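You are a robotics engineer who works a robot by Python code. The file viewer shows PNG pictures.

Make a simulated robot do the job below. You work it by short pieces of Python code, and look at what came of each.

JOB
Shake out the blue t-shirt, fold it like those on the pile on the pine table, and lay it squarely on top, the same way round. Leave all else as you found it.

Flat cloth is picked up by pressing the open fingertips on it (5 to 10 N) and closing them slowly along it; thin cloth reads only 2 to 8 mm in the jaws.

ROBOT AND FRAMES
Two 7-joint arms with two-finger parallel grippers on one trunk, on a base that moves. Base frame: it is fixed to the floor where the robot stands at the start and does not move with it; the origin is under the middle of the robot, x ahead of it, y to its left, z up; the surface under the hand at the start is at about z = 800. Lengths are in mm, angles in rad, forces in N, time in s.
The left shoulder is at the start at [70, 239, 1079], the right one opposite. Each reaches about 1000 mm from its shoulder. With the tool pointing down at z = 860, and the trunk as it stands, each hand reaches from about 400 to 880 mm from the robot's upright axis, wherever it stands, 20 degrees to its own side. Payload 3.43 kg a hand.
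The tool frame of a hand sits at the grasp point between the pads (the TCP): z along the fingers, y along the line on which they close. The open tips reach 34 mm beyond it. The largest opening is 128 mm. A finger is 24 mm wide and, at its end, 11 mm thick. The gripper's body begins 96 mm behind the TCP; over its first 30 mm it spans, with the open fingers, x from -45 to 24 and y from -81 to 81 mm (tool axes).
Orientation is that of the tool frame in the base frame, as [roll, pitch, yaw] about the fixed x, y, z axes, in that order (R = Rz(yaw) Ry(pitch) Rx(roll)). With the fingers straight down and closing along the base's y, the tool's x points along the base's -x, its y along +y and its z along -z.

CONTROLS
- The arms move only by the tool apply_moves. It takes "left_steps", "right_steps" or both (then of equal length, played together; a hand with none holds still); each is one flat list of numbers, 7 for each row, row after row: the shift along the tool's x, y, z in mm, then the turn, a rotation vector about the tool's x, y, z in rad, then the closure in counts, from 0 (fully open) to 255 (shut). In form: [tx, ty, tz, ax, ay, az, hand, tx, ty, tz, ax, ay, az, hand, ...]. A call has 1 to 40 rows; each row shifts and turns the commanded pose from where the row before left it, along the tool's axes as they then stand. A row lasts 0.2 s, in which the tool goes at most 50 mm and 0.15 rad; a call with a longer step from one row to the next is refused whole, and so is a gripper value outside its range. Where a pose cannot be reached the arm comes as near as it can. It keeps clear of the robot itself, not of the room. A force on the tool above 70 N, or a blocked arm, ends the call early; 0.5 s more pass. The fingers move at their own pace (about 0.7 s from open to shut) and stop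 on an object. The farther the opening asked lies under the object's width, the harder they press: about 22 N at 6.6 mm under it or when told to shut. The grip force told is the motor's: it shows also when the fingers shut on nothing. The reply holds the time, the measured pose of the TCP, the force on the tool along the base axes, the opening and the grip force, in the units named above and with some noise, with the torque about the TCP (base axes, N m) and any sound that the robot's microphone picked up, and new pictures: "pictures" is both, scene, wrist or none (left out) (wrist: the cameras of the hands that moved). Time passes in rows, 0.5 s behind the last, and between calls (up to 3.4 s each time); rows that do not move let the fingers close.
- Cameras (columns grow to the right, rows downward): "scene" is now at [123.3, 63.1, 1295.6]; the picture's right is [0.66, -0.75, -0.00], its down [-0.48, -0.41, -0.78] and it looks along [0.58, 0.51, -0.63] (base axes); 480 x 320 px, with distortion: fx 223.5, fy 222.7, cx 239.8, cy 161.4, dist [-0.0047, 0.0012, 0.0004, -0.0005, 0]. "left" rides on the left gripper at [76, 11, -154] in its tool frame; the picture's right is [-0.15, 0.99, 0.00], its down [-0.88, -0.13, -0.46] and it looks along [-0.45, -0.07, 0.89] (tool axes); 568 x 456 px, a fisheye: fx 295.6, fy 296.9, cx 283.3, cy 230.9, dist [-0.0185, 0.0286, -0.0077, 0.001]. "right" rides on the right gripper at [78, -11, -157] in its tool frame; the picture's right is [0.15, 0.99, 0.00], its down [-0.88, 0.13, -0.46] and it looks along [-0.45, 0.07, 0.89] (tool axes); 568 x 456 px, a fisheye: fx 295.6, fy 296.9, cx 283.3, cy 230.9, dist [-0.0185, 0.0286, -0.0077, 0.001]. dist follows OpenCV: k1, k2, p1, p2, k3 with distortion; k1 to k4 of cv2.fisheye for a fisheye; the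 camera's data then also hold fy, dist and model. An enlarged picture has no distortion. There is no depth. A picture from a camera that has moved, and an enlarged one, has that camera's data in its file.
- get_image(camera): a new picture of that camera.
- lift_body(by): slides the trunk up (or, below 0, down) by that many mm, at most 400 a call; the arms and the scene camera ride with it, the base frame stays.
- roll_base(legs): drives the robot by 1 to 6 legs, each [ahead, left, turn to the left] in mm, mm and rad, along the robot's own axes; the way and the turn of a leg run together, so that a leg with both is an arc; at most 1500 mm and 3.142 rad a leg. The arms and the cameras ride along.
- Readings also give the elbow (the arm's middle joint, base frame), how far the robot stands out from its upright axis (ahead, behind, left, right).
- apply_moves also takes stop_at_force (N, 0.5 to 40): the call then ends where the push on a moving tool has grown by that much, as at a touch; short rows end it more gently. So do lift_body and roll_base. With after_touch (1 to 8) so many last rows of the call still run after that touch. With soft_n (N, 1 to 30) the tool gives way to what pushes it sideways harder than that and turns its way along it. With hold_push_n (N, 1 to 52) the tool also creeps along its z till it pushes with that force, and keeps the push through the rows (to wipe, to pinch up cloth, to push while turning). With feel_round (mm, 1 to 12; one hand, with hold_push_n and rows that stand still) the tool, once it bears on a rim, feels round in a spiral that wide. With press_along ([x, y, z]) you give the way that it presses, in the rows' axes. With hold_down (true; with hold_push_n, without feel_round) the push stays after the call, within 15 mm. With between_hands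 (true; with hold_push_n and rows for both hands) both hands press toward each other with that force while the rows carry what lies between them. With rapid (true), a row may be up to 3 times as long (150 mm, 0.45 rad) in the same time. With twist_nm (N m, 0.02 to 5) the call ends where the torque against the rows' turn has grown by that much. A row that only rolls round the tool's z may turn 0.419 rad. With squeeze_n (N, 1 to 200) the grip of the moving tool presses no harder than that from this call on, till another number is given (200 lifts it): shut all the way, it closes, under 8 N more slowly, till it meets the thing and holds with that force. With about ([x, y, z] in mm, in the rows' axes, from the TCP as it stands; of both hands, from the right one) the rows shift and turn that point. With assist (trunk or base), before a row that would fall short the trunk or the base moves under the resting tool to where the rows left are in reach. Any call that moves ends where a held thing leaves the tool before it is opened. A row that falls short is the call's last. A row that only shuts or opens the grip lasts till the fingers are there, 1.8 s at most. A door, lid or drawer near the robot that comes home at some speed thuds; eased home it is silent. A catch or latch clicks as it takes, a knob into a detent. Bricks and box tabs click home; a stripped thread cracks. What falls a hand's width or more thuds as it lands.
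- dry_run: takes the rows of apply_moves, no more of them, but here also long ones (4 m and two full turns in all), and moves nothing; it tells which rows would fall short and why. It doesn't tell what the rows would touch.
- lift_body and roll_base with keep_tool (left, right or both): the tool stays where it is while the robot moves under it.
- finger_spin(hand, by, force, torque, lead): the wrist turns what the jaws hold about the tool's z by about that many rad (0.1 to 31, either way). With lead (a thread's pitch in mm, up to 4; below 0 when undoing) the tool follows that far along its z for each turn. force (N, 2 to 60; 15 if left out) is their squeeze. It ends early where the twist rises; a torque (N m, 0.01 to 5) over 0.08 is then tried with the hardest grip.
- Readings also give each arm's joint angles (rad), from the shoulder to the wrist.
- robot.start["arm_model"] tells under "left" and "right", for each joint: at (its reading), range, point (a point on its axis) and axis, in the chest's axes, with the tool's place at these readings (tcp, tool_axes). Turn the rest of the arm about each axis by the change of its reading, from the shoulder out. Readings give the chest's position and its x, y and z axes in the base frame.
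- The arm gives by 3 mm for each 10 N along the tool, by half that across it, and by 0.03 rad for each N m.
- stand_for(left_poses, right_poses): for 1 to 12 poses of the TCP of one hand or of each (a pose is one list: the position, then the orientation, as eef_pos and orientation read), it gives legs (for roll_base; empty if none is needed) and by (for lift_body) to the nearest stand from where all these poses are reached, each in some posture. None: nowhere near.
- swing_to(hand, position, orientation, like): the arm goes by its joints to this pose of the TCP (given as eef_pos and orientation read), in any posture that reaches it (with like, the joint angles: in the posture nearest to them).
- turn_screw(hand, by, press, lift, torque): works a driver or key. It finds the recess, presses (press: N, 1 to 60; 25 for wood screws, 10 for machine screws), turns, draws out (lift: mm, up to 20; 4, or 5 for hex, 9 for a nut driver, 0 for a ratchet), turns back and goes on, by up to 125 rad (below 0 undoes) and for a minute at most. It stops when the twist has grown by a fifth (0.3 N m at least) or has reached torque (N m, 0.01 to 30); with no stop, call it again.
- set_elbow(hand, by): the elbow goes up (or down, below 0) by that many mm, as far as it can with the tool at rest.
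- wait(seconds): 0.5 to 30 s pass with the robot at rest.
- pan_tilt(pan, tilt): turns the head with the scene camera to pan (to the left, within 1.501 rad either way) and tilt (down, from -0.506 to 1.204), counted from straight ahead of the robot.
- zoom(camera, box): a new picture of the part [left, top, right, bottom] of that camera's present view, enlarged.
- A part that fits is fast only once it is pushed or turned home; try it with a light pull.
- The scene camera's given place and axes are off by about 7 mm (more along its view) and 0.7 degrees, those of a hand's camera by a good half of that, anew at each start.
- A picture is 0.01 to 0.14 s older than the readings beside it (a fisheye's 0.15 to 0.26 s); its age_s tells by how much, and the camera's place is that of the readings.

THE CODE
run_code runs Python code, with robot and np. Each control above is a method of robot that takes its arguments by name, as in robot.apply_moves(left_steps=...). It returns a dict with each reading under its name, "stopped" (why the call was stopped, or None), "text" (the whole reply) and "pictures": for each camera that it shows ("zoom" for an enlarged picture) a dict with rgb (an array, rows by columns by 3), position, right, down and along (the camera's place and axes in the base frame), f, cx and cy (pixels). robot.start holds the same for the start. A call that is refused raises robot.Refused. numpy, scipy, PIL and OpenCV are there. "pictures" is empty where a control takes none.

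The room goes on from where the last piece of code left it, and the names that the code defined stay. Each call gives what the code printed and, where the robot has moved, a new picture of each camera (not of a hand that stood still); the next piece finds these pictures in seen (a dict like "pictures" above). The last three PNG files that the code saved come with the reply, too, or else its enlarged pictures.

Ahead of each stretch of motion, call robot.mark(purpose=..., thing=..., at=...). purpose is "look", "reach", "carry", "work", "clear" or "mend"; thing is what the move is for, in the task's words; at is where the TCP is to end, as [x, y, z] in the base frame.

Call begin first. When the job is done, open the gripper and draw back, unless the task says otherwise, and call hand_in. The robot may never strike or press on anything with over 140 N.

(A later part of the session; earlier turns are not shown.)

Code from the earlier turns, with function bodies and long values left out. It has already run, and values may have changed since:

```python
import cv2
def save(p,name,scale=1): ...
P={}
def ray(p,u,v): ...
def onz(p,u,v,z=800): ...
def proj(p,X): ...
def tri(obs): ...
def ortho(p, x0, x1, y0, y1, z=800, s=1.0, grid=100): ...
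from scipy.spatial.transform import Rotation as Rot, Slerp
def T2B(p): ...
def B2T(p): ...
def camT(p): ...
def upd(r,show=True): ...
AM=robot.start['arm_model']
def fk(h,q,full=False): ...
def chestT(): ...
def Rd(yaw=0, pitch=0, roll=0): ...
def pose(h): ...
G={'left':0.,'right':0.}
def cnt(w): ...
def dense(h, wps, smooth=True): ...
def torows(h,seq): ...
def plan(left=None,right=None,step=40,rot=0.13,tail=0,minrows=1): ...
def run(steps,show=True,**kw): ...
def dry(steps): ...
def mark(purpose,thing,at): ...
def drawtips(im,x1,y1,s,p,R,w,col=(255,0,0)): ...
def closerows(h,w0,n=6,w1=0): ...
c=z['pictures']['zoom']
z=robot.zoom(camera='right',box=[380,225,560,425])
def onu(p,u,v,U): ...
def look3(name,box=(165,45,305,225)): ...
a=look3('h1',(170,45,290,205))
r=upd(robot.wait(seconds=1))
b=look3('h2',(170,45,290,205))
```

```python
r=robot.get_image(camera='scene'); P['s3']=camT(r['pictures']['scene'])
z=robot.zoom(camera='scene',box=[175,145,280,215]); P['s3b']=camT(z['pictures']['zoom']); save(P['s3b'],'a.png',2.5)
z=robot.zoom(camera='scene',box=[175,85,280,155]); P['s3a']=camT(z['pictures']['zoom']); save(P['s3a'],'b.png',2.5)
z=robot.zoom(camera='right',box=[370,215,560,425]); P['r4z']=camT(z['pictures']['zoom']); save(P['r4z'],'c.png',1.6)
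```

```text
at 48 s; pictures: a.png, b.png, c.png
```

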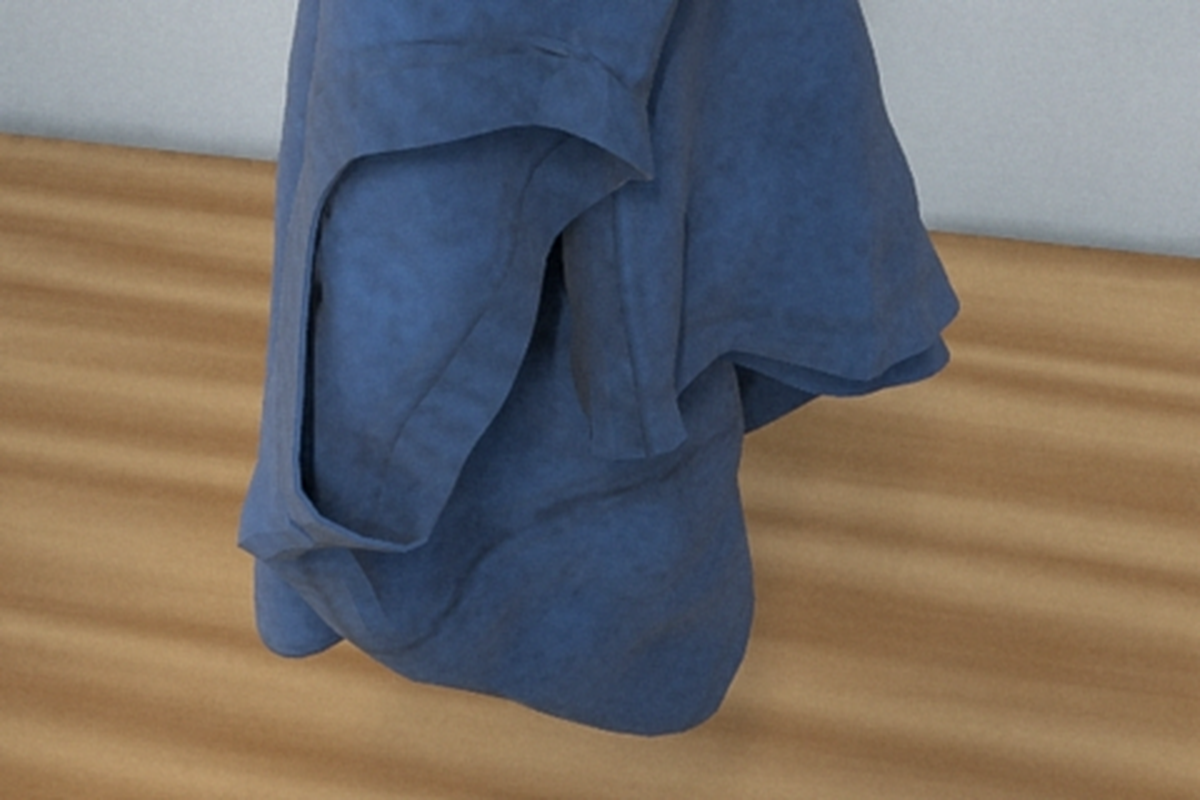

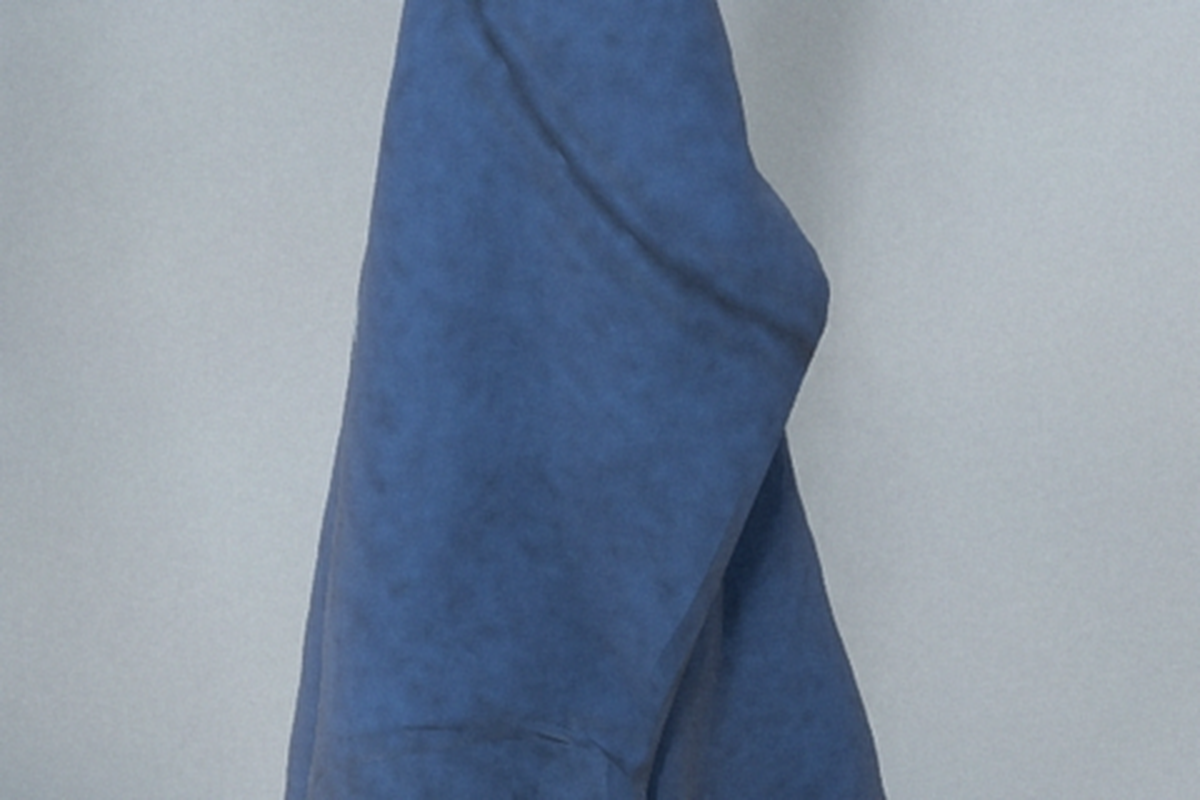

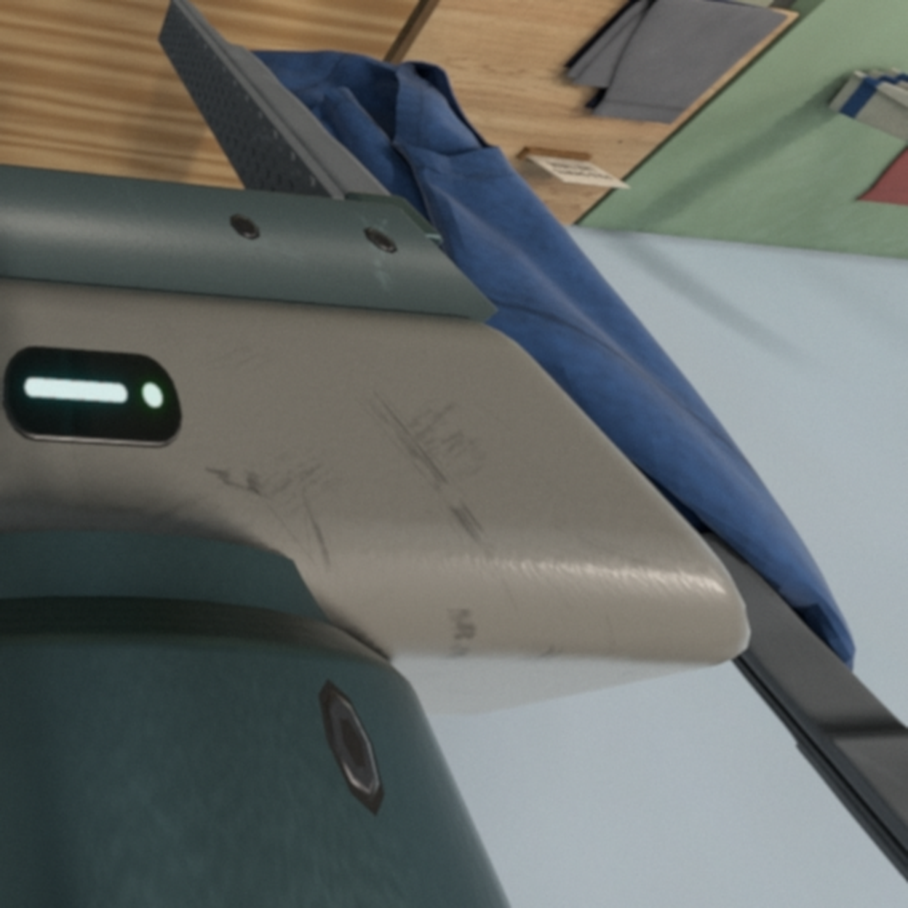

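```python
def rotcam(p,deg,c=(620,377,0)):
    Rz=Rot.from_euler('z',deg,degrees=True).as_matrix(); c=np.array(c,float); q=dict(p)
    q['position']=Rz@(p['position']-c)+c
    for k in ('right','down','along'): q[k]=Rz@p[k]
    return q
h1a,h1b=[rotcam(p,70) for p in P['h1']]; h2a,h2b=P['h2']
s3b=P['s3b']; s3a=P['s3a']; r4=P['r4z']
print('neck A',tri([(s3b,652/2.5,178/2.5),(h1b,218/1.5,625/1.5-320)]))
print('neck A r',tri([(s3b,652/2.5,178/2.5),(r4,395/1.6,148/1.6)]))
print('hem corner A',tri([(s3b,648/2.5,455/2.5),(h1b,243/1.5,768/1.5-320)]))
print('hem corner A r',tri([(s3b,648/2.5,455/2.5),(r4,335/1.6,92/1.6)]))
print('neck B',tri([(s3b,410/2.5,550/2.5),(h1b,138/1.5,720/1.5-320)]))
print('neck B r',tri([(s3b,410/2.5,550/2.5),(r4,400/1.6,66/1.6)]))
print('shoulder B',tri([(s3b,405/2.5,650/2.5),(h1b,212/1.5,797/1.5-320)]))
print('shoulder A',tri([(s3a,812/2.5,342/2.5),(h1a,312/1.5,425/1.5)]))
print('tip B',tri([(s3b,680/2.5,730/2.5),(h1b,415/1.5,975/1.5-320)]))
s2c=rotcam(P['s2c'],147)
print('tip B',tri([(s3b,680/2.5,730/2.5),(s2c,352/1.5,1356/1.5-640)]))
```

```text
neck A (array([ 552.86326558,  367.20295637, 1276.64973369]), [array([0.4, 1. ]), array([ 0.3, -0.9])])
neck A r (array([ 559.04450731,  368.98638008, 1275.21433612]), [array([-0.8, -4.8]), array([-1. , -1.9])])
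hem corner A (array([ 556.43306899,  370.65723474, 1194.80974913]), [array([0.4, 0.8]), array([ 0.3, -0.7])])
hem corner A r (array([ 558.56976258,  371.90434089, 1197.32587739]), [array([-1.3, -5.4]), array([-0.9, -1.9])])
neck B (array([ 513.72001146,  411.83900142, 1199.59347083]), [array([3.1, 6. ]), array([ 2.2, -4.7])])
neck B r (array([ 521.05734121,  416.02449788, 1199.56682352]), [array([-1.2, -5.1]), array([-0.9, -1.7])])
shoulder B (array([ 542.37907464,  426.00120904, 1132.20723866]), [array([2.9, 5.5]), array([ 2.1, -4.4])])
shoulder A (array([ 592.33141517,  342.04420518, 1373.8709858 ]), [array([-0.3, -1. ]), array([-0.2,  0.9])])
tip B (array([ 633.80252433,  382.30463572, 1010.27697203]), [array([-3.4, -6.3]), array([-2.9,  5.6])])
tip B (array([ 623.23903979,  375.15038572, 1015.99859594]), [array([3.8, 1.4]), array([ 3.3, -1.4])])
at 48 s; pictures: none, as the robot has not moved
```

```python
z=robot.zoom(camera='left',box=[200,85,380,265]); P['l4z']=camT(z['pictures']['zoom'])
g=lambda im,k=1.6: np.clip(255*(im/255.)**(1/k),0,255).astype(np.uint8)
save(g(ortho(P['l4z'],520,740,240,460,z=1374,s=4,grid=20)),'a.png')
save(g(P['l4z']['rgb']),'b.png',1.6)
print(proj(P['l4z'],[592,342,1374])*1.6)
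```

```text
[613.81125638 386.35976489]
at 48 s; pictures: a.png, b.png
```

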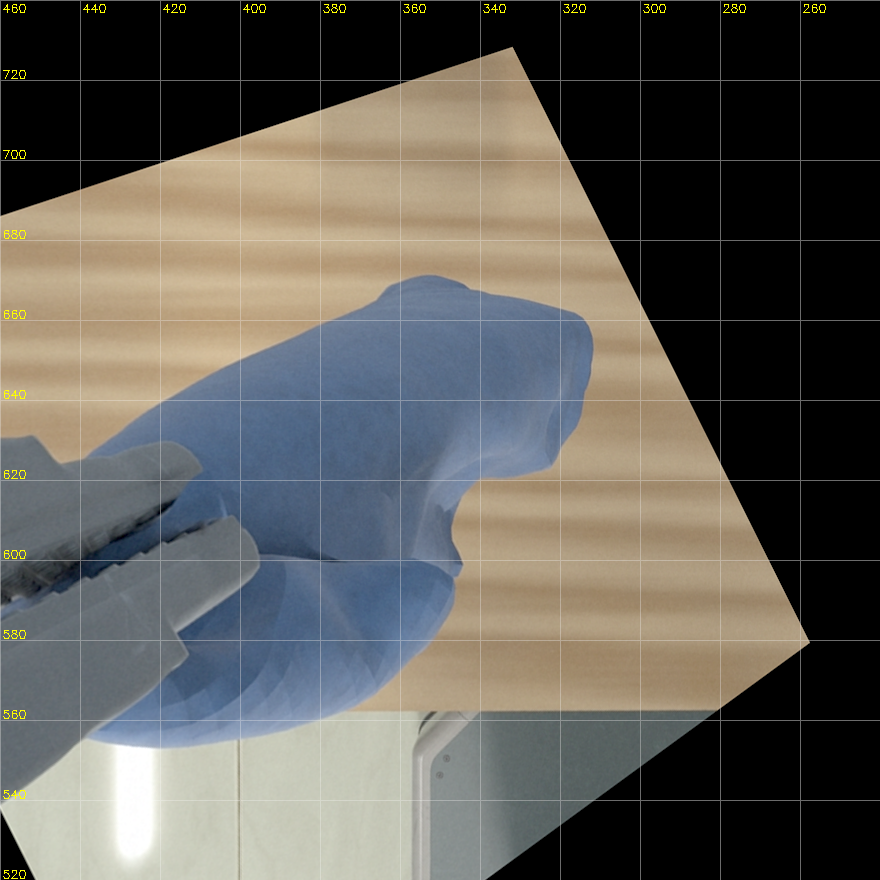

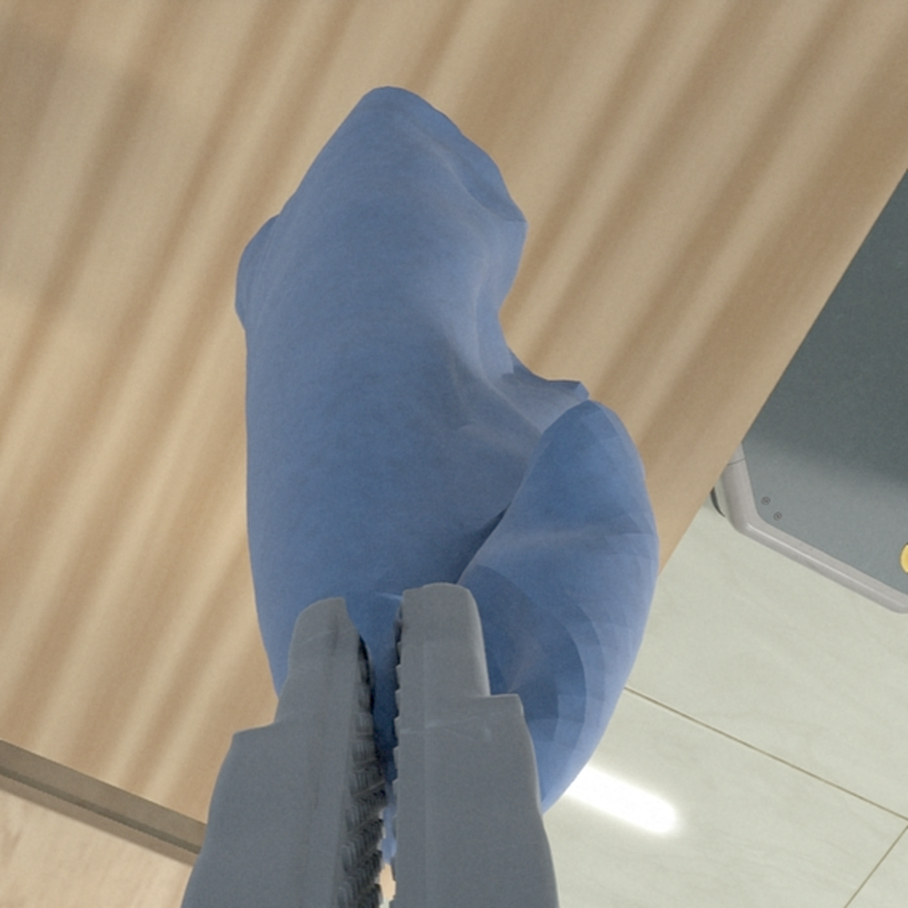

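```python
st=plan(right=[([560,160,1372],Rd(55,50),80),([604,272,1372],Rd(100,90),52)])
d=dry(st)
if 'every row is in reach' in d['text']:
    mark('reach','blue t-shirt',[604,272,1372])
    r=run(st,pictures='both')
    z=robot.zoom(camera='right',box=[170,100,400,330]); P['r5z']=camT(z['pictures']['zoom']); save(g(P['r5z']['rgb'][::-1,::-1]),'a.png',1.6)
    z=robot.zoom(camera='left',box=[200,85,380,265]); P['l5z']=camT(z['pictures']['zoom'])
    save(g(ortho(P['l5z'],520,740,240,460,z=1374,s=4,grid=20)),'b.png')
```

```text
rows [18] DRY: every row is in reach
t 53.2 stopped None
left T [ 619.9  377.2 1496.9] z [ 0.  0. -1.] y [-0.82 -0.57 -0.  ] F [ 0.1 -0.3 -0.8] w 4.8 g 21.2 elb [ 354.  595. 1709.]
right T [ 604.4  273.3 1371.9] z [-0.18  0.98  0.  ] y [-0.98 -0.18  0.  ] F [ 2.1 -0.1 -1.7] w 52.0 g 0.1 elb [ 427. -174. 1223.]
base T [ 18. 278.] 0.002 chest z 1378.2 out [690.0, 300.0, 400.0, 540.0]
  > right joints allow a turn about the tool's z of: [4.363, -2.269]
at 54 s; pictures: scene, right, a.png, b.png
```

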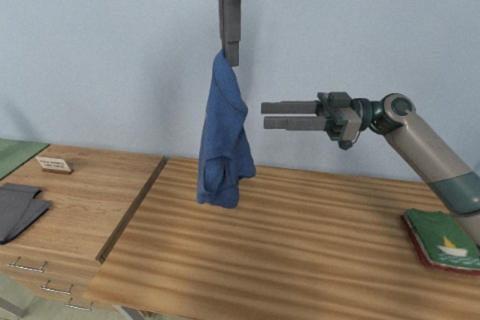

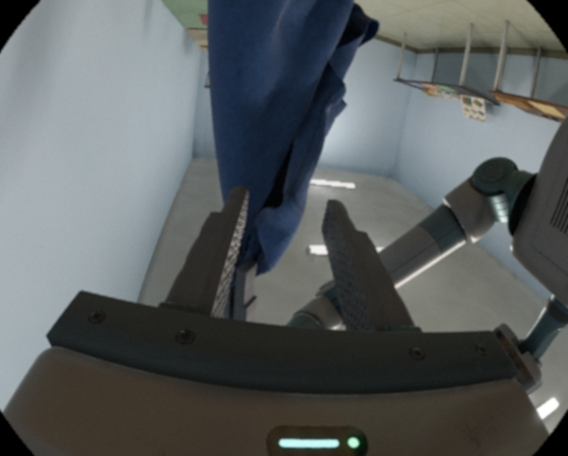

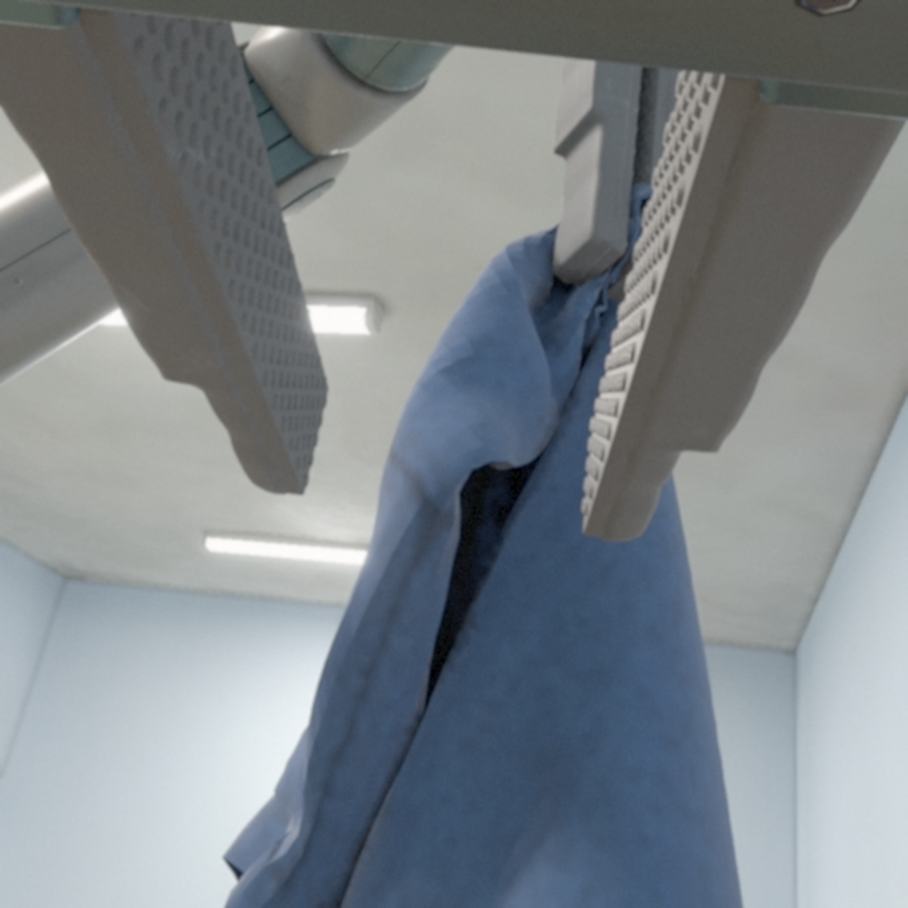

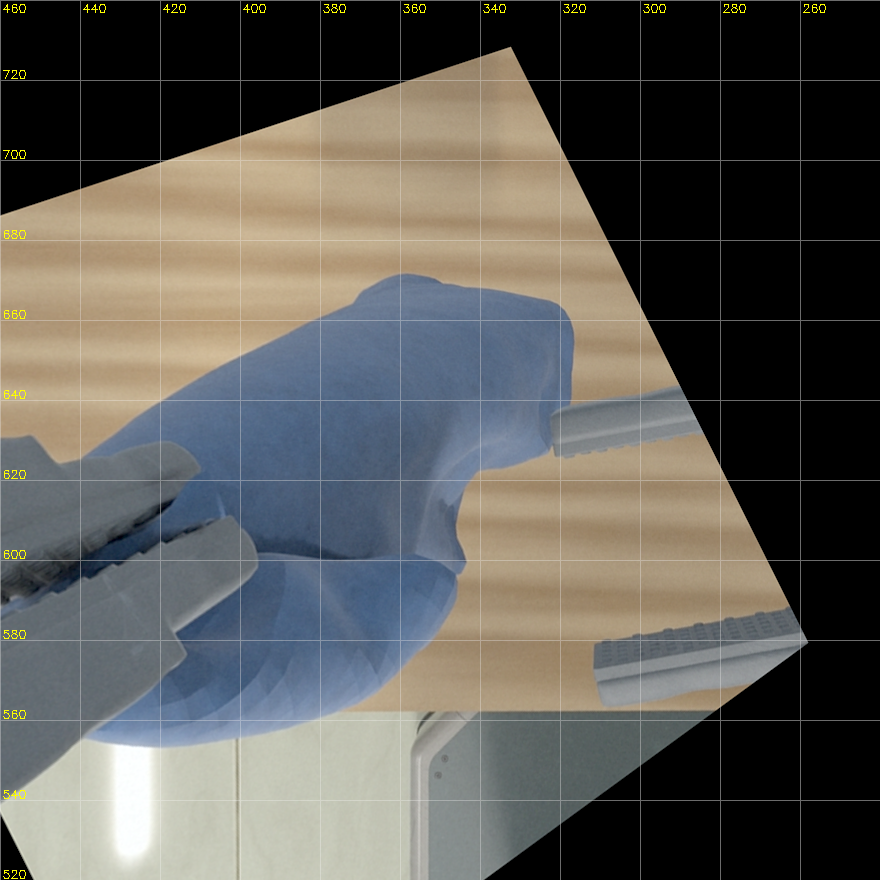

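```python
print(tri([(s3a,812/2.5,342/2.5),(P['r5z'],567-445/1.6,567-505/1.6)]))
mark('reach','blue t-shirt',[590,338,1370])
st=plan(right=[([590,338,1370],Rd(100,90),48)],step=17)
st['right_steps']+=closerows('right',48,3)+[0,0,0,0,0,0,255]*2
r=run(st,pictures='both')
z=robot.zoom(camera='right',box=[170,100,400,330]); P['r6z']=camT(z['pictures']['zoom']); save(g(P['r6z']['rgb'][::-1,::-1]),'a.png',1.4)
z=robot.zoom(camera='scene',box=[180,50,315,140]); save(g(z['pictures']['zoom']['rgb']),'b.png',2)
```

```text
(array([ 587.84501909,  341.19499667, 1376.38462283]), [array([ 0.3, -1.3]), array([ 0.9, -1.4])])
t 57.5 stopped None
left T [ 619.8  377.5 1497. ] z [ 0.  0. -1.] y [-0.82 -0.57 -0.  ] F [-0.  -0.2 -0.9] w 4.8 g 20.7 elb [ 354.  595. 1709.]
right T [ 590.7  338.8 1370. ] z [-0.17  0.99 -0.  ] y [-0.99 -0.17  0.  ] F [ 2.3  0.5 -1.5] w 2.7 g 22.4 elb [ 448. -139. 1224.]
base T [ 18. 278.] 0.002 chest z 1378.5 out [670.0, 300.0, 400.0, 500.0]
  > right joints allow a turn about the tool's z of: [4.363, -2.269]
at 59 s; pictures: scene, right, a.png, b.png
```

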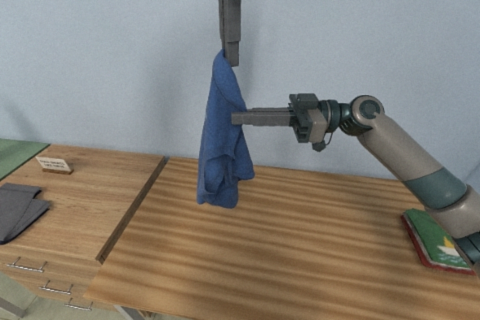

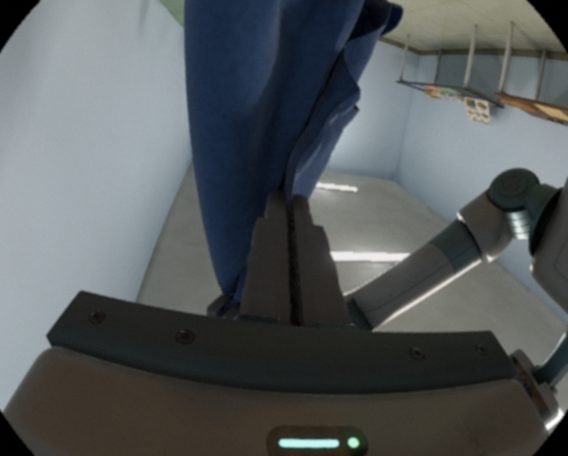

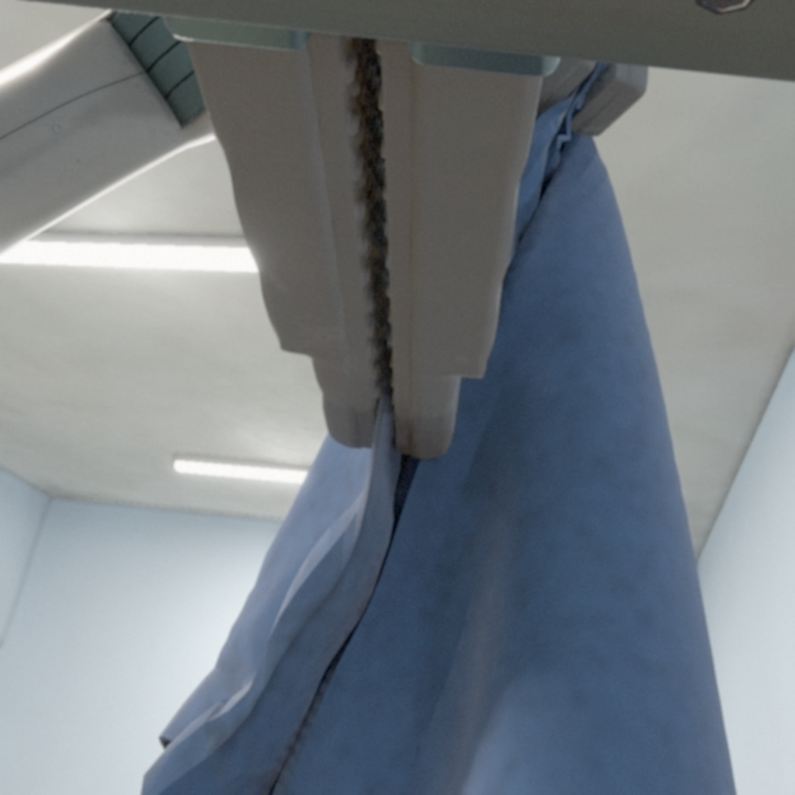

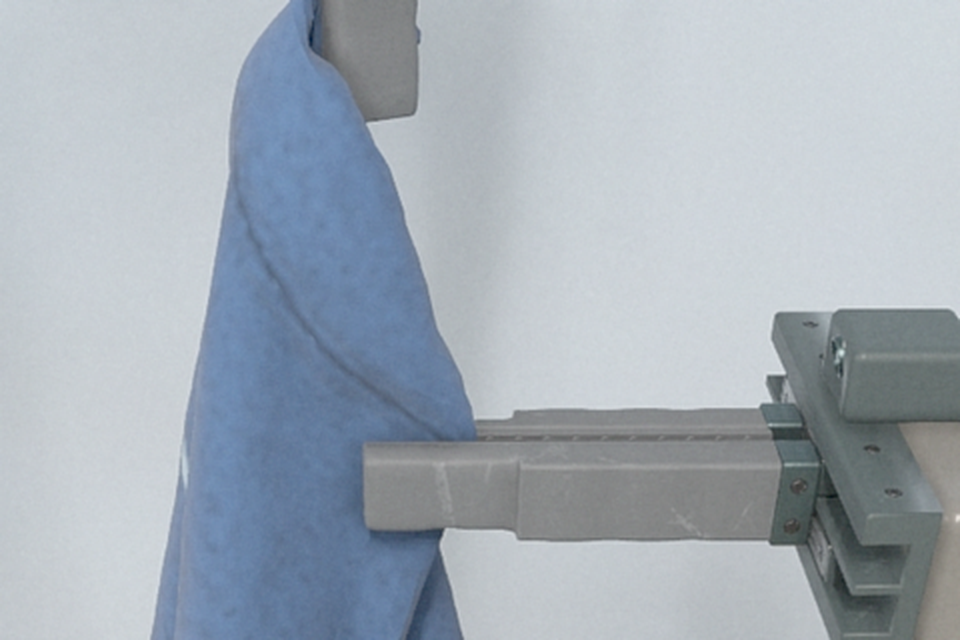

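```python
pr,Rr=pose('right'); pl_,Rl=pose('left')
def both(pre,st):
    return {k:pre.get(k,[])+st[k] for k in st}
st=plan(left=[([612,400,1530],Rd(118),50),([580,520,1500],Rd(75,10),56),([500,590,1330],Rd(10,45),60),([450,520,1180],Rd(-35,80),60)],
        right=[([594,330,1372],Rd(98,88),0),([620,270,1390],Rd(75,75),0),([650,230,1430],Rd(30,45),0),([660,220,1450],Rd(-15,20),0)],step=42,rot=0.14)
G['left']=255
pre={'left_steps':[0,0,0,0,0,0,cnt(45)]*2,'right_steps':[0,0,0,0,0,0,255]*2}
st=both(pre,st)
st['left_steps'][20]=cnt(45)
a=np.array(st['left_steps']).reshape(-1,7); a[:,6]=np.minimum(a[:,6],cnt(45)); st['left_steps']=a.ravel().tolist()
d=dry(st)
```

```text
rows [25, 25] DRY: left hand would fall short: row 17, 18, 19, 20, 21, 22, 23, 24, 25 (row 17: joint 4 at its end (1 is at the shoulder); short by 8.0 mm and 0.052 rad; the last pose is in reach with the trunk moved by -400.0 mm; with assist the robot looks for a place from which the rows are in reach)
at 59 s; pictures: scene
```

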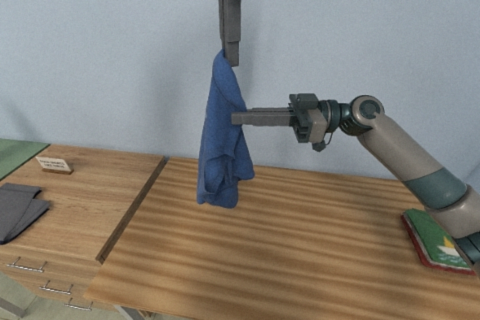

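```python
def wristd(h,p,R):
    c,Rc=chestT(); sh=c+Rc@np.array(AM[h]['point'][1]); w=np.array(p,float)-236*R[:,2]
    return round(float(np.linalg.norm(w-sh)))
for q4 in (2.513,0.035,0.5):
    q=list(AM['left']['at']); q[3]=q4; pts=fk('left',q,True)[2]; print(q4,np.linalg.norm(pts[5]-pts[1]))
L=[([612,400,1530],Rd(118),50),([600,520,1500],Rd(75,10),56),([600,590,1330],Rd(10,45),60),([590,470,1160],Rd(-35,80),60)]
Rr_=[([594,330,1372],Rd(98,88),0),([640,270,1390],Rd(75,75),0),([700,230,1430],Rd(30,45),0),([730,220,1450],Rd(-15,20),0)]
print([wristd('left',w[0],w[1]) for w in L],[wristd('right',w[0],w[1]) for w in Rr_])
st=plan(left=L,right=Rr_,step=42,rot=0.14)
st=both(pre,st)
a=np.array(st['left_steps']).reshape(-1,7); a[:,6]=np.minimum(a[:,6],cnt(45)); st['left_steps']=a.ravel().tolist()
d=dry(st)
if 'every row is in reach' in d['text']:
    mark('reach','blue t-shirt',[590,470,1160])
    r=run(st,False)
    r=upd(robot.wait(seconds=1.5))
    r=robot.get_image(camera='scene'); P['s4']=camT(r['pictures']['scene'])
    c=proj(P['s4'],[735,220,1200]); print(c)
    save(g(look3('h3',(int(c[0]-65),55,int(c[0]+65),225))),'a.png',2)
```

```text
2.513 311.0897220724303
0.035 766.1720579601383
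0.5 757.8442928820308
[657, 610, 365, 365] [538, 495, 524, 664]
rows [25, 25] DRY: every row is in reach
t 67.1 stopped None
left T [ 589.9  468.7 1160.1] z [ 0.81 -0.57 -0.18] y [ 0.57  0.82 -0.01] F [-0.5 -1.6  0.9] w 58.9 g 0.0 elb [ 293.  895. 1335.]
right T [ 729.2  220.  1450.3] z [ 0.33 -0.09 -0.94] y [0.26 0.97 0.  ] F [-0.2 -0.6 -0.7] w 2.7 g 22.3 elb [ 465.  -30. 1574.]
base T [ 18. 278.] 0.002 chest z 1377.8 out [730.0, 300.0, 690.0, 380.0]
[291.98051593 147.18640394]
at 67 s; pictures: scene, right, left, a.png
```

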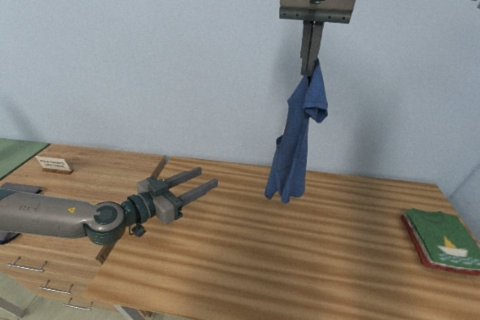

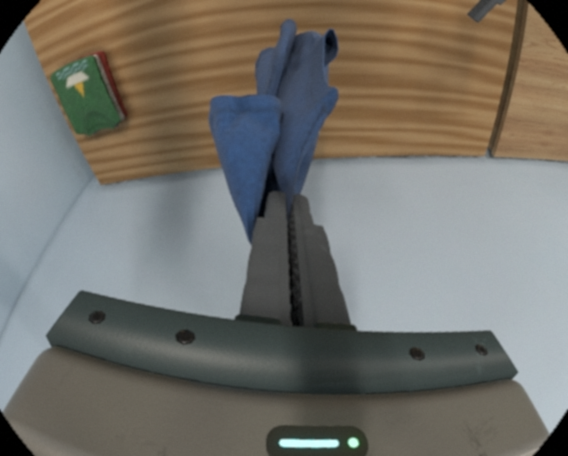

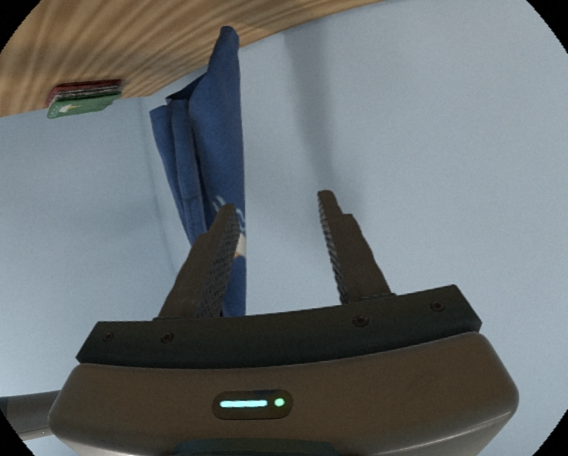

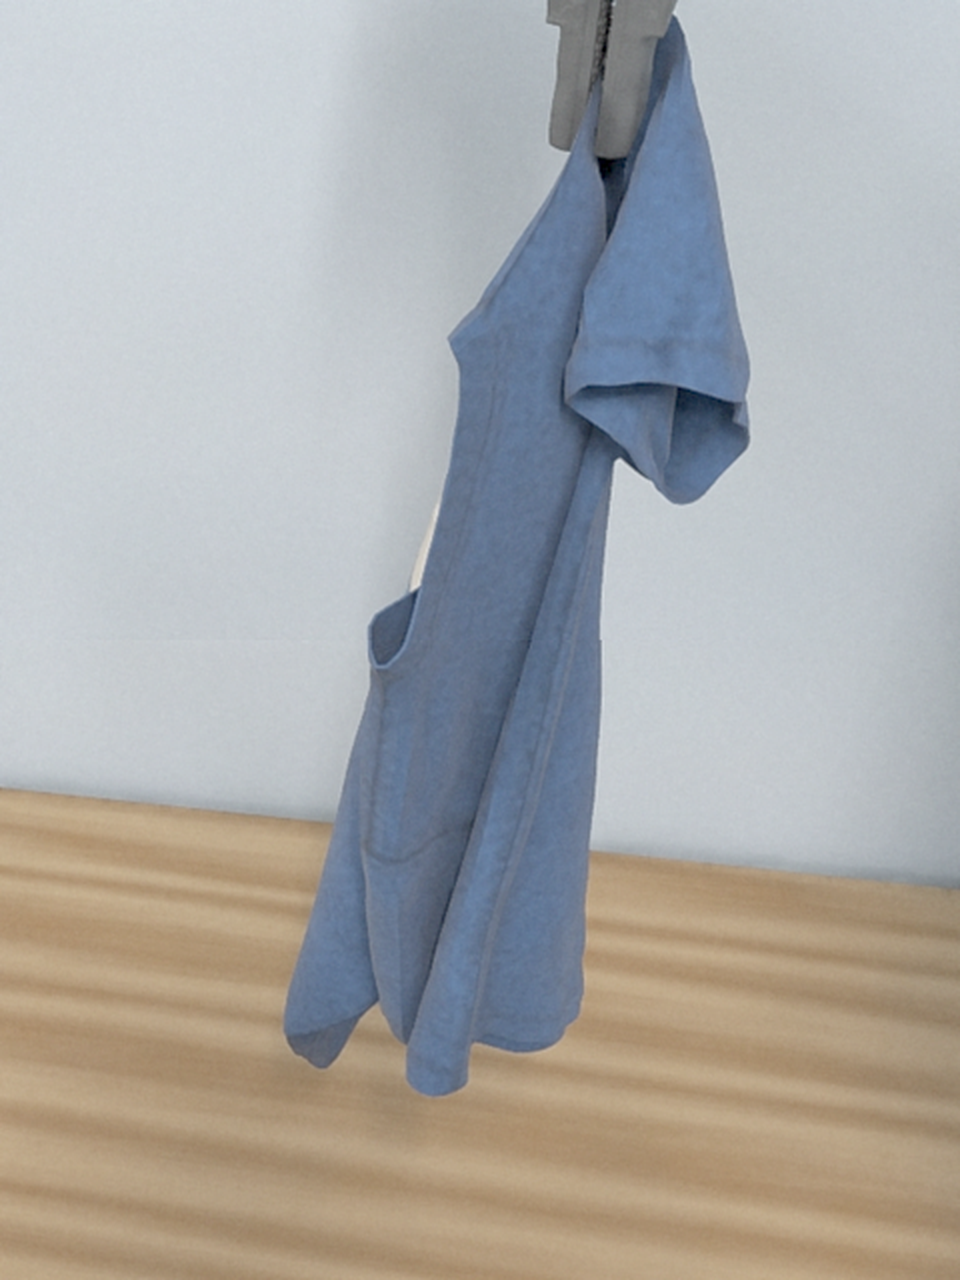

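```python
z=robot.zoom(camera='left',box=[120,20,320,220]); P['l6z']=camT(z['pictures']['zoom']); save(g(P['l6z']['rgb'][::-1,::-1],2),'a.png',1.6)
z=robot.zoom(camera='right',box=[200,10,360,170]); P['r7z']=camT(z['pictures']['zoom']); save(g(P['r7z']['rgb'],1.6),'b.png',1.6)
z=robot.zoom(camera='scene',box=[245,135,335,195]); P['s4z']=camT(z['pictures']['zoom']); save(g(P['s4z']['rgb'],1.6),'c.png',2)
```

```text
at 67 s; pictures: a.png, b.png, c.png
```

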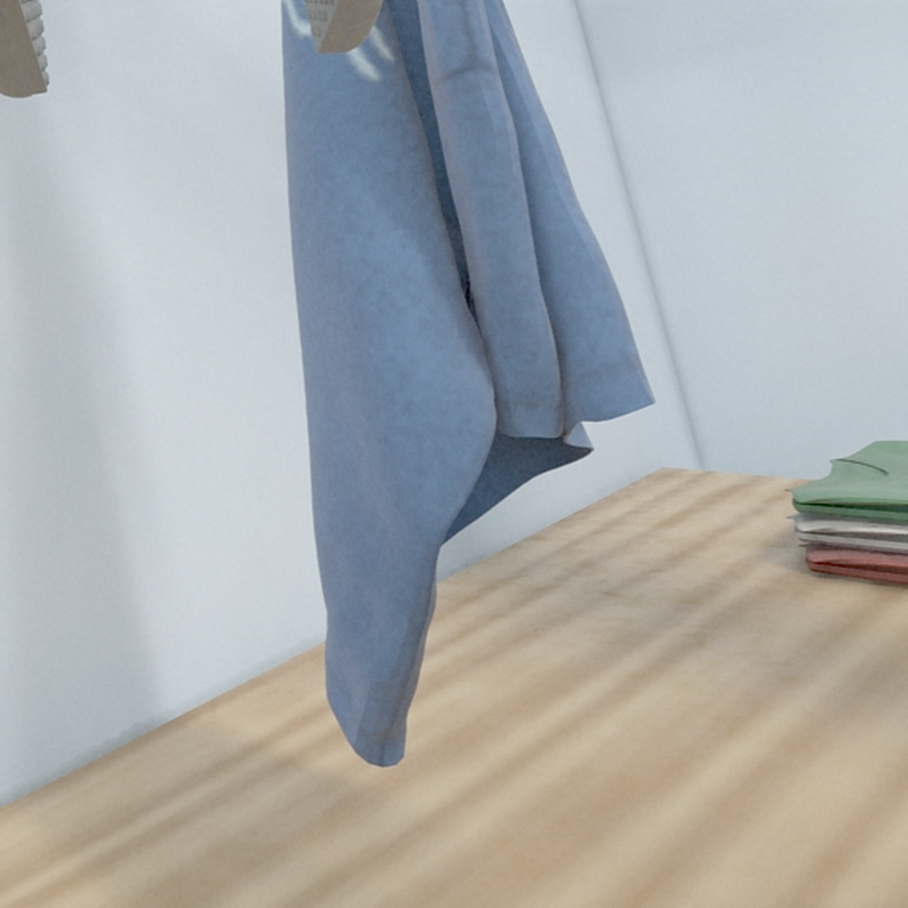

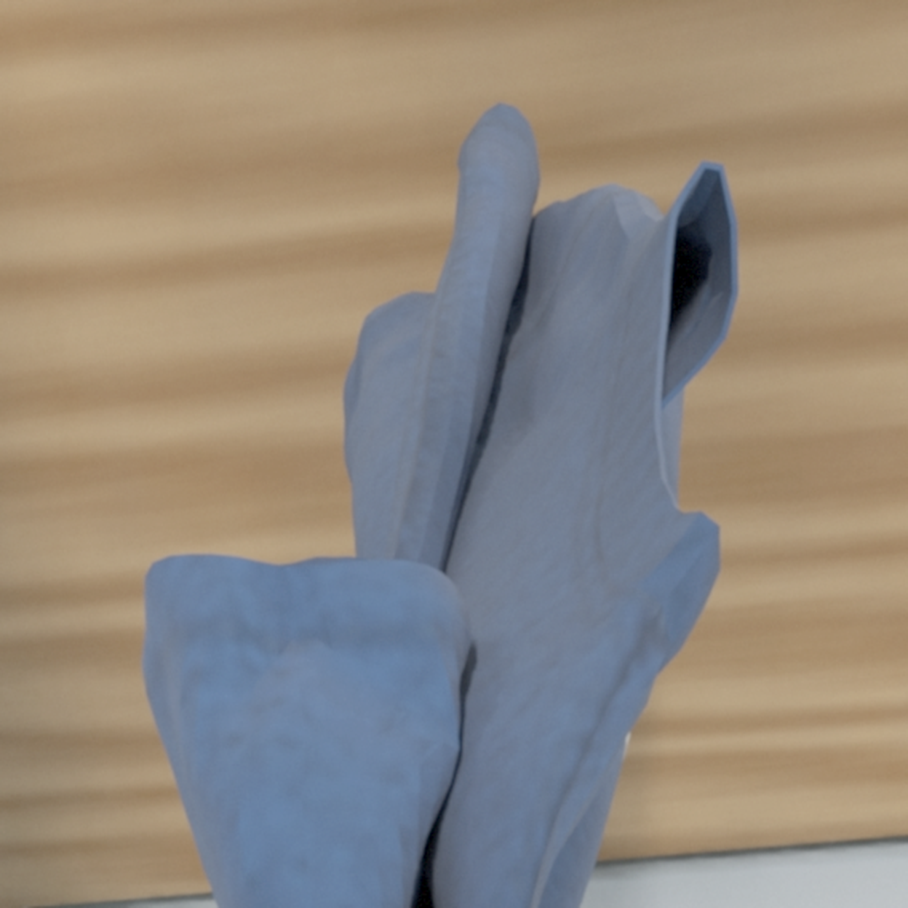

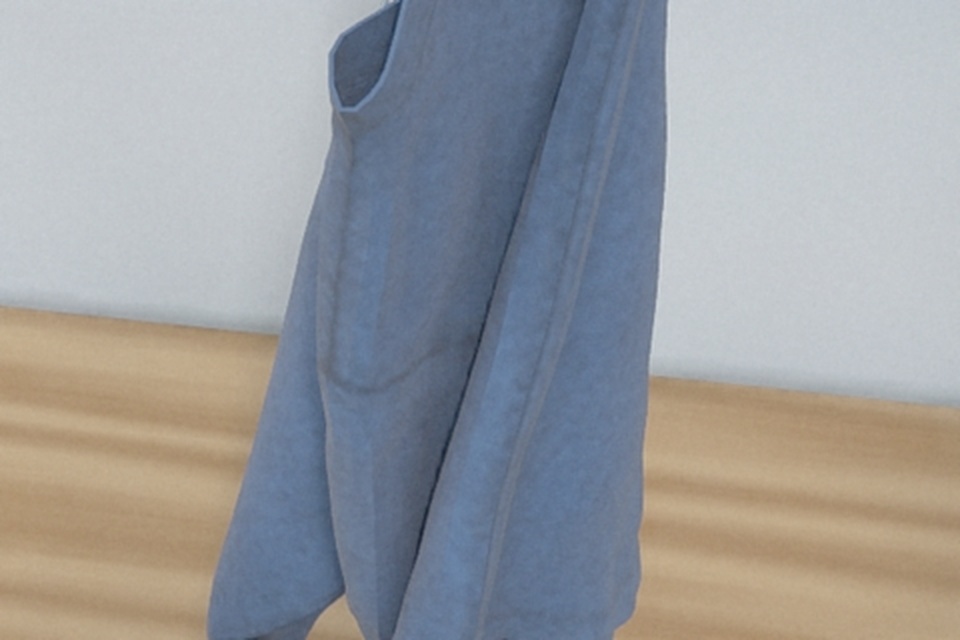

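```python
s4z=P['s4z']; l6=P['l6z']; r7=P['r7z']; h3b=P['h3'][1]
fl=lambda x,y,k=1.6:(567-x/k,567-y/k)
print('shoulder B',tri([(s4z,328/2,372/2),(l6,*fl(476,67))]))
print('neck B',tri([(s4z,345/2,110/2),(r7,712/1.6,165/1.6)]))
print('hem corner A',tri([(h3b,455/2,(1092-640)/2),(l6,*fl(654,403)),(r7,503/1.6,103/1.6)]))
print('sleeve B end',tri([(h3b,400/2,(1040-640)/2),(l6,*fl(530,437))]))
print('hem corner B',tri([(h3b,325/2,(1067-640)/2),(l6,*fl(385,765))]))
save(g(ortho(P['r7z'],600,820,120,320,z=1150,s=4,grid=20)),'a.png')
```

```text
shoulder B (array([ 667.25667747,  263.13650915, 1161.81667188]), [array([ 0. , -0.1]), array([-0. , -0.1])])
neck B (array([ 648.87180287,  268.48429621, 1261.8440039 ]), [array([0.6, 0.2]), array([0.9, 0. ])])
hem corner A (array([ 657.53101464,  215.58826416, 1036.67066597]), [array([-4.1, -2.1]), array([-3.6, -1.4]), array([-5.5,  1.4])])
sleeve B end (array([ 696.27463889,  235.92854361, 1026.39716565]), [array([-1. , -3.5]), array([-5.4, -3.6])])
hem corner B (array([773.76016836, 263.84290537, 913.7295807 ]), [array([-0.6, -2.3]), array([-3.8, -3.5])])
at 67 s; pictures: a.png
```

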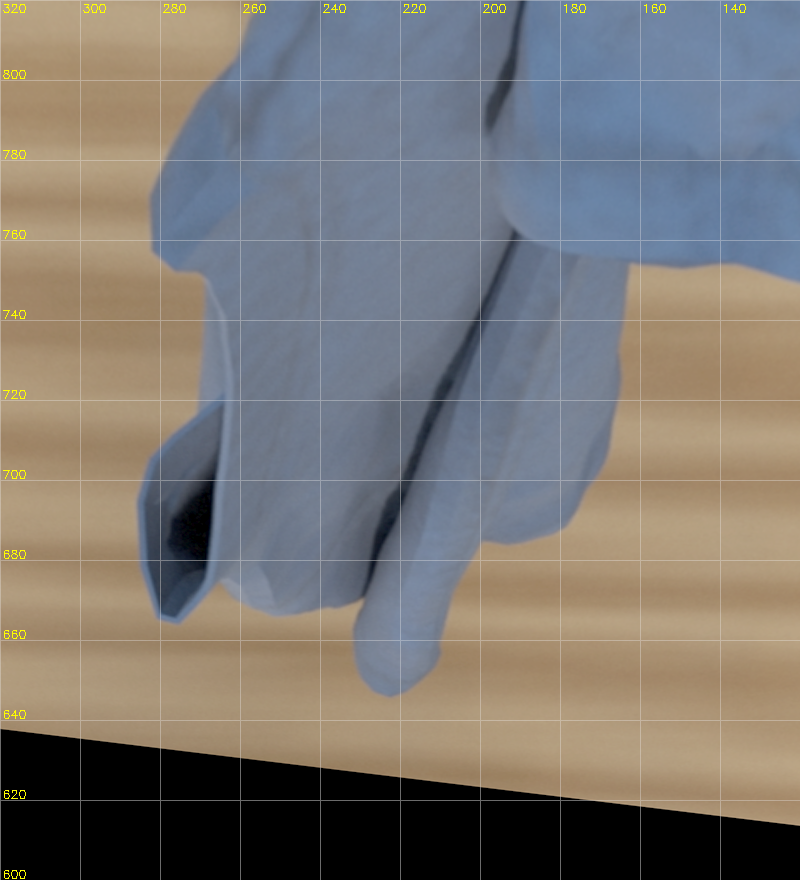

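```python
dB=np.array([np.cos(np.radians(-36)),np.sin(np.radians(-36)),0]); shB=np.array([667,263,1171.])
tB=shB+dB*(27-34); preB=tB-dB*55
st=plan(left=[([590,360,1168],Rd(-36,85),50),(preB,Rd(-36,87),46)],step=35)
d=dry(st)
if 'every row is in reach' in d['text']:
    mark('reach','blue t-shirt',preB)
    r=run(st,pictures='both')
    z=robot.zoom(camera='left',box=[170,110,400,340]); P['l7z']=camT(z['pictures']['zoom']); im=g(P['l7z']['rgb'],2).copy()
    p,R=pose('left')
    for sg in (-1,1):
        q=proj(P['l7z'],tB+R[:,2]*34+R[:,1]*23*sg); cv2.circle(im,(int(q[0]),int(q[1])),4,(255,0,0),1)
    q=proj(P['l7z'],[667,263,1162]); cv2.circle(im,(int(q[0]),int(q[1])),4,(0,255,0),1)
    save(im[::-1,::-1],'a.png',1.6)
    z=robot.zoom(camera='right',box=[200,10,360,170]); P['r8z']=camT(z['pictures']['zoom']); save(g(ortho(P['r8z'],600,820,120,340,z=1170,s=4,grid=20)),'b.png')
```

```text
rows [6] DRY: every row is in reach
t 69.4 stopped None
left T [ 616.4  298.8 1171.6] z [ 0.81 -0.59 -0.05] y [0.59 0.81 0.  ] F [-1.2 -2.2  0.5] w 44.8 g 0.2 elb [ 435.  758. 1287.]
right T [ 729.1  219.8 1450.1] z [ 0.33 -0.09 -0.94] y [0.26 0.97 0.  ] F [ 0.  -0.5 -0.3] w 2.7 g 22.1 elb [ 465.  -30. 1574.]
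base T [ 18. 278.] 0.002 chest z 1378.3 out [730.0, 300.0, 560.0, 380.0]
  > left joints allow a turn about the tool's z of: [5.236, -3.491]
at 71 s; pictures: scene, left, a.png, b.png
```

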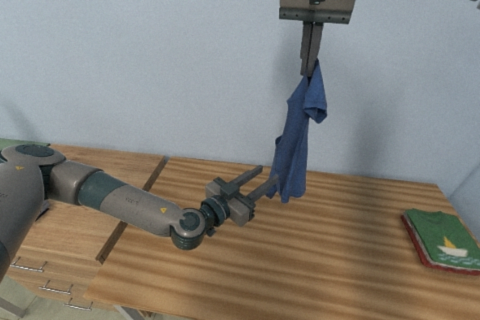

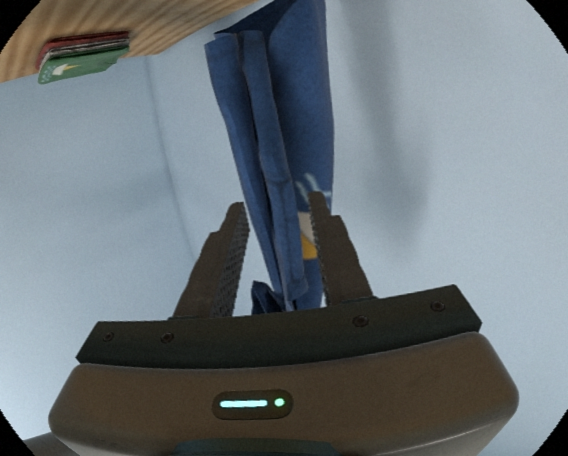

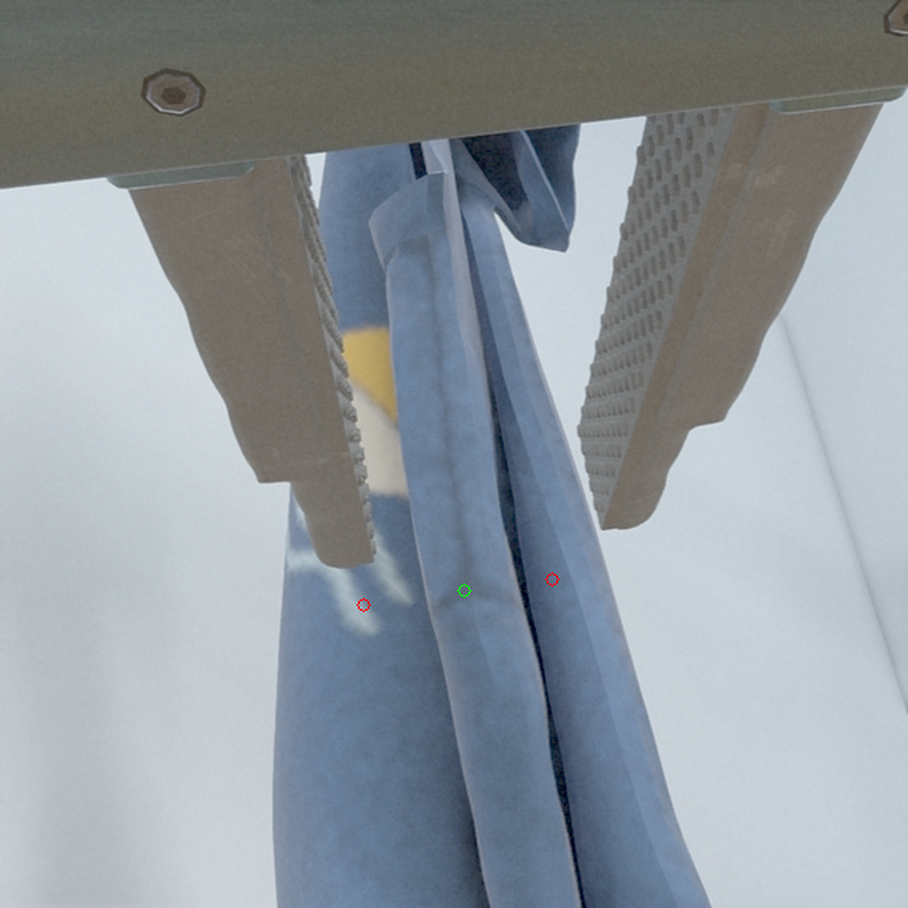

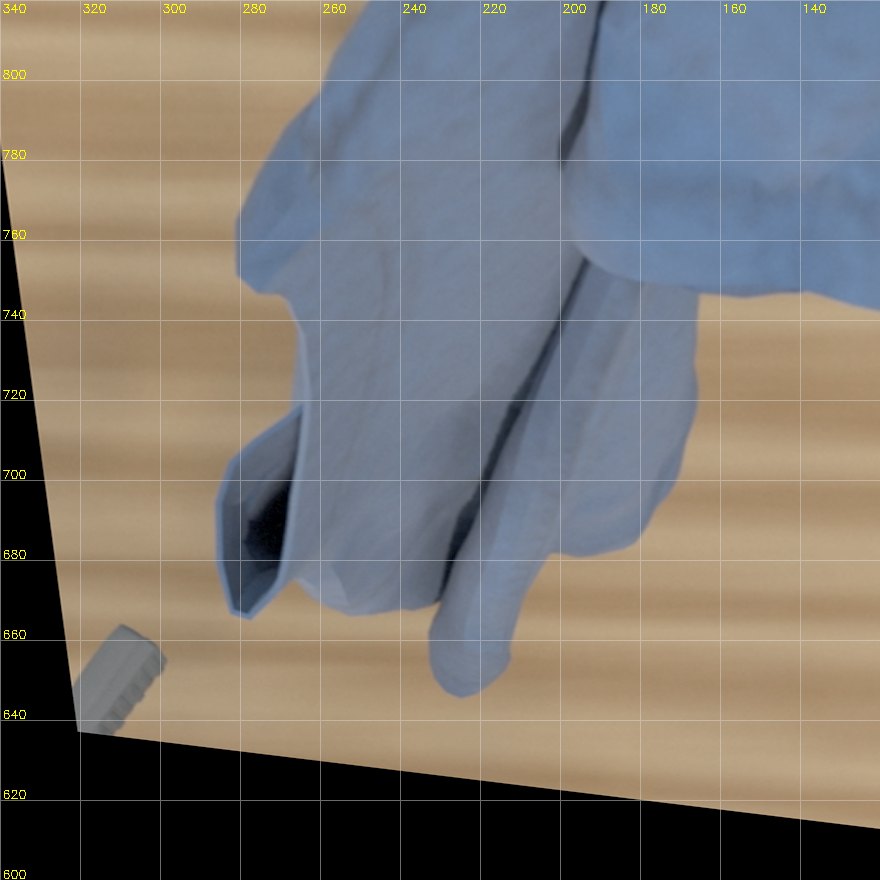

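```python
p,R=pose('left'); tB2=tB-R[:,1]*2
mark('reach','blue t-shirt',tB2)
st=plan(left=[(tB2,Rd(-36,87),44)],step=17)
st['left_steps']+=closerows('left',44,3)+[0,0,0,0,0,0,255]*2
r=run(st,pictures='both')
z=robot.zoom(camera='left',box=[170,110,400,340]); save(g(z['pictures']['zoom']['rgb'][::-1,::-1],2),'a.png',1.4)
z=robot.zoom(camera='scene',box=[235,125,340,195]); save(g(z['pictures']['zoom']['rgb']),'b.png',2)
```

```text
t 73.4 stopped None
left T [ 660.4  265.7 1170.5] z [ 0.81 -0.59 -0.05] y [0.59 0.81 0.  ] F [-0.9 -2.   1.1] w 2.6 g 22.1 elb [ 457.  725. 1291.]
right T [ 729.7  219.1 1449.6] z [ 0.33 -0.09 -0.94] y [0.26 0.97 0.  ] F [-0.6 -0.3 -0.7] w 2.7 g 21.8 elb [ 466.  -31. 1575.]
base T [ 18. 278.] 0.002 chest z 1379.5 out [740.0, 300.0, 520.0, 380.0]
  > left joints allow a turn about the tool's z of: [5.411, -3.316]
at 73 s; pictures: scene, left, a.png, b.png
```

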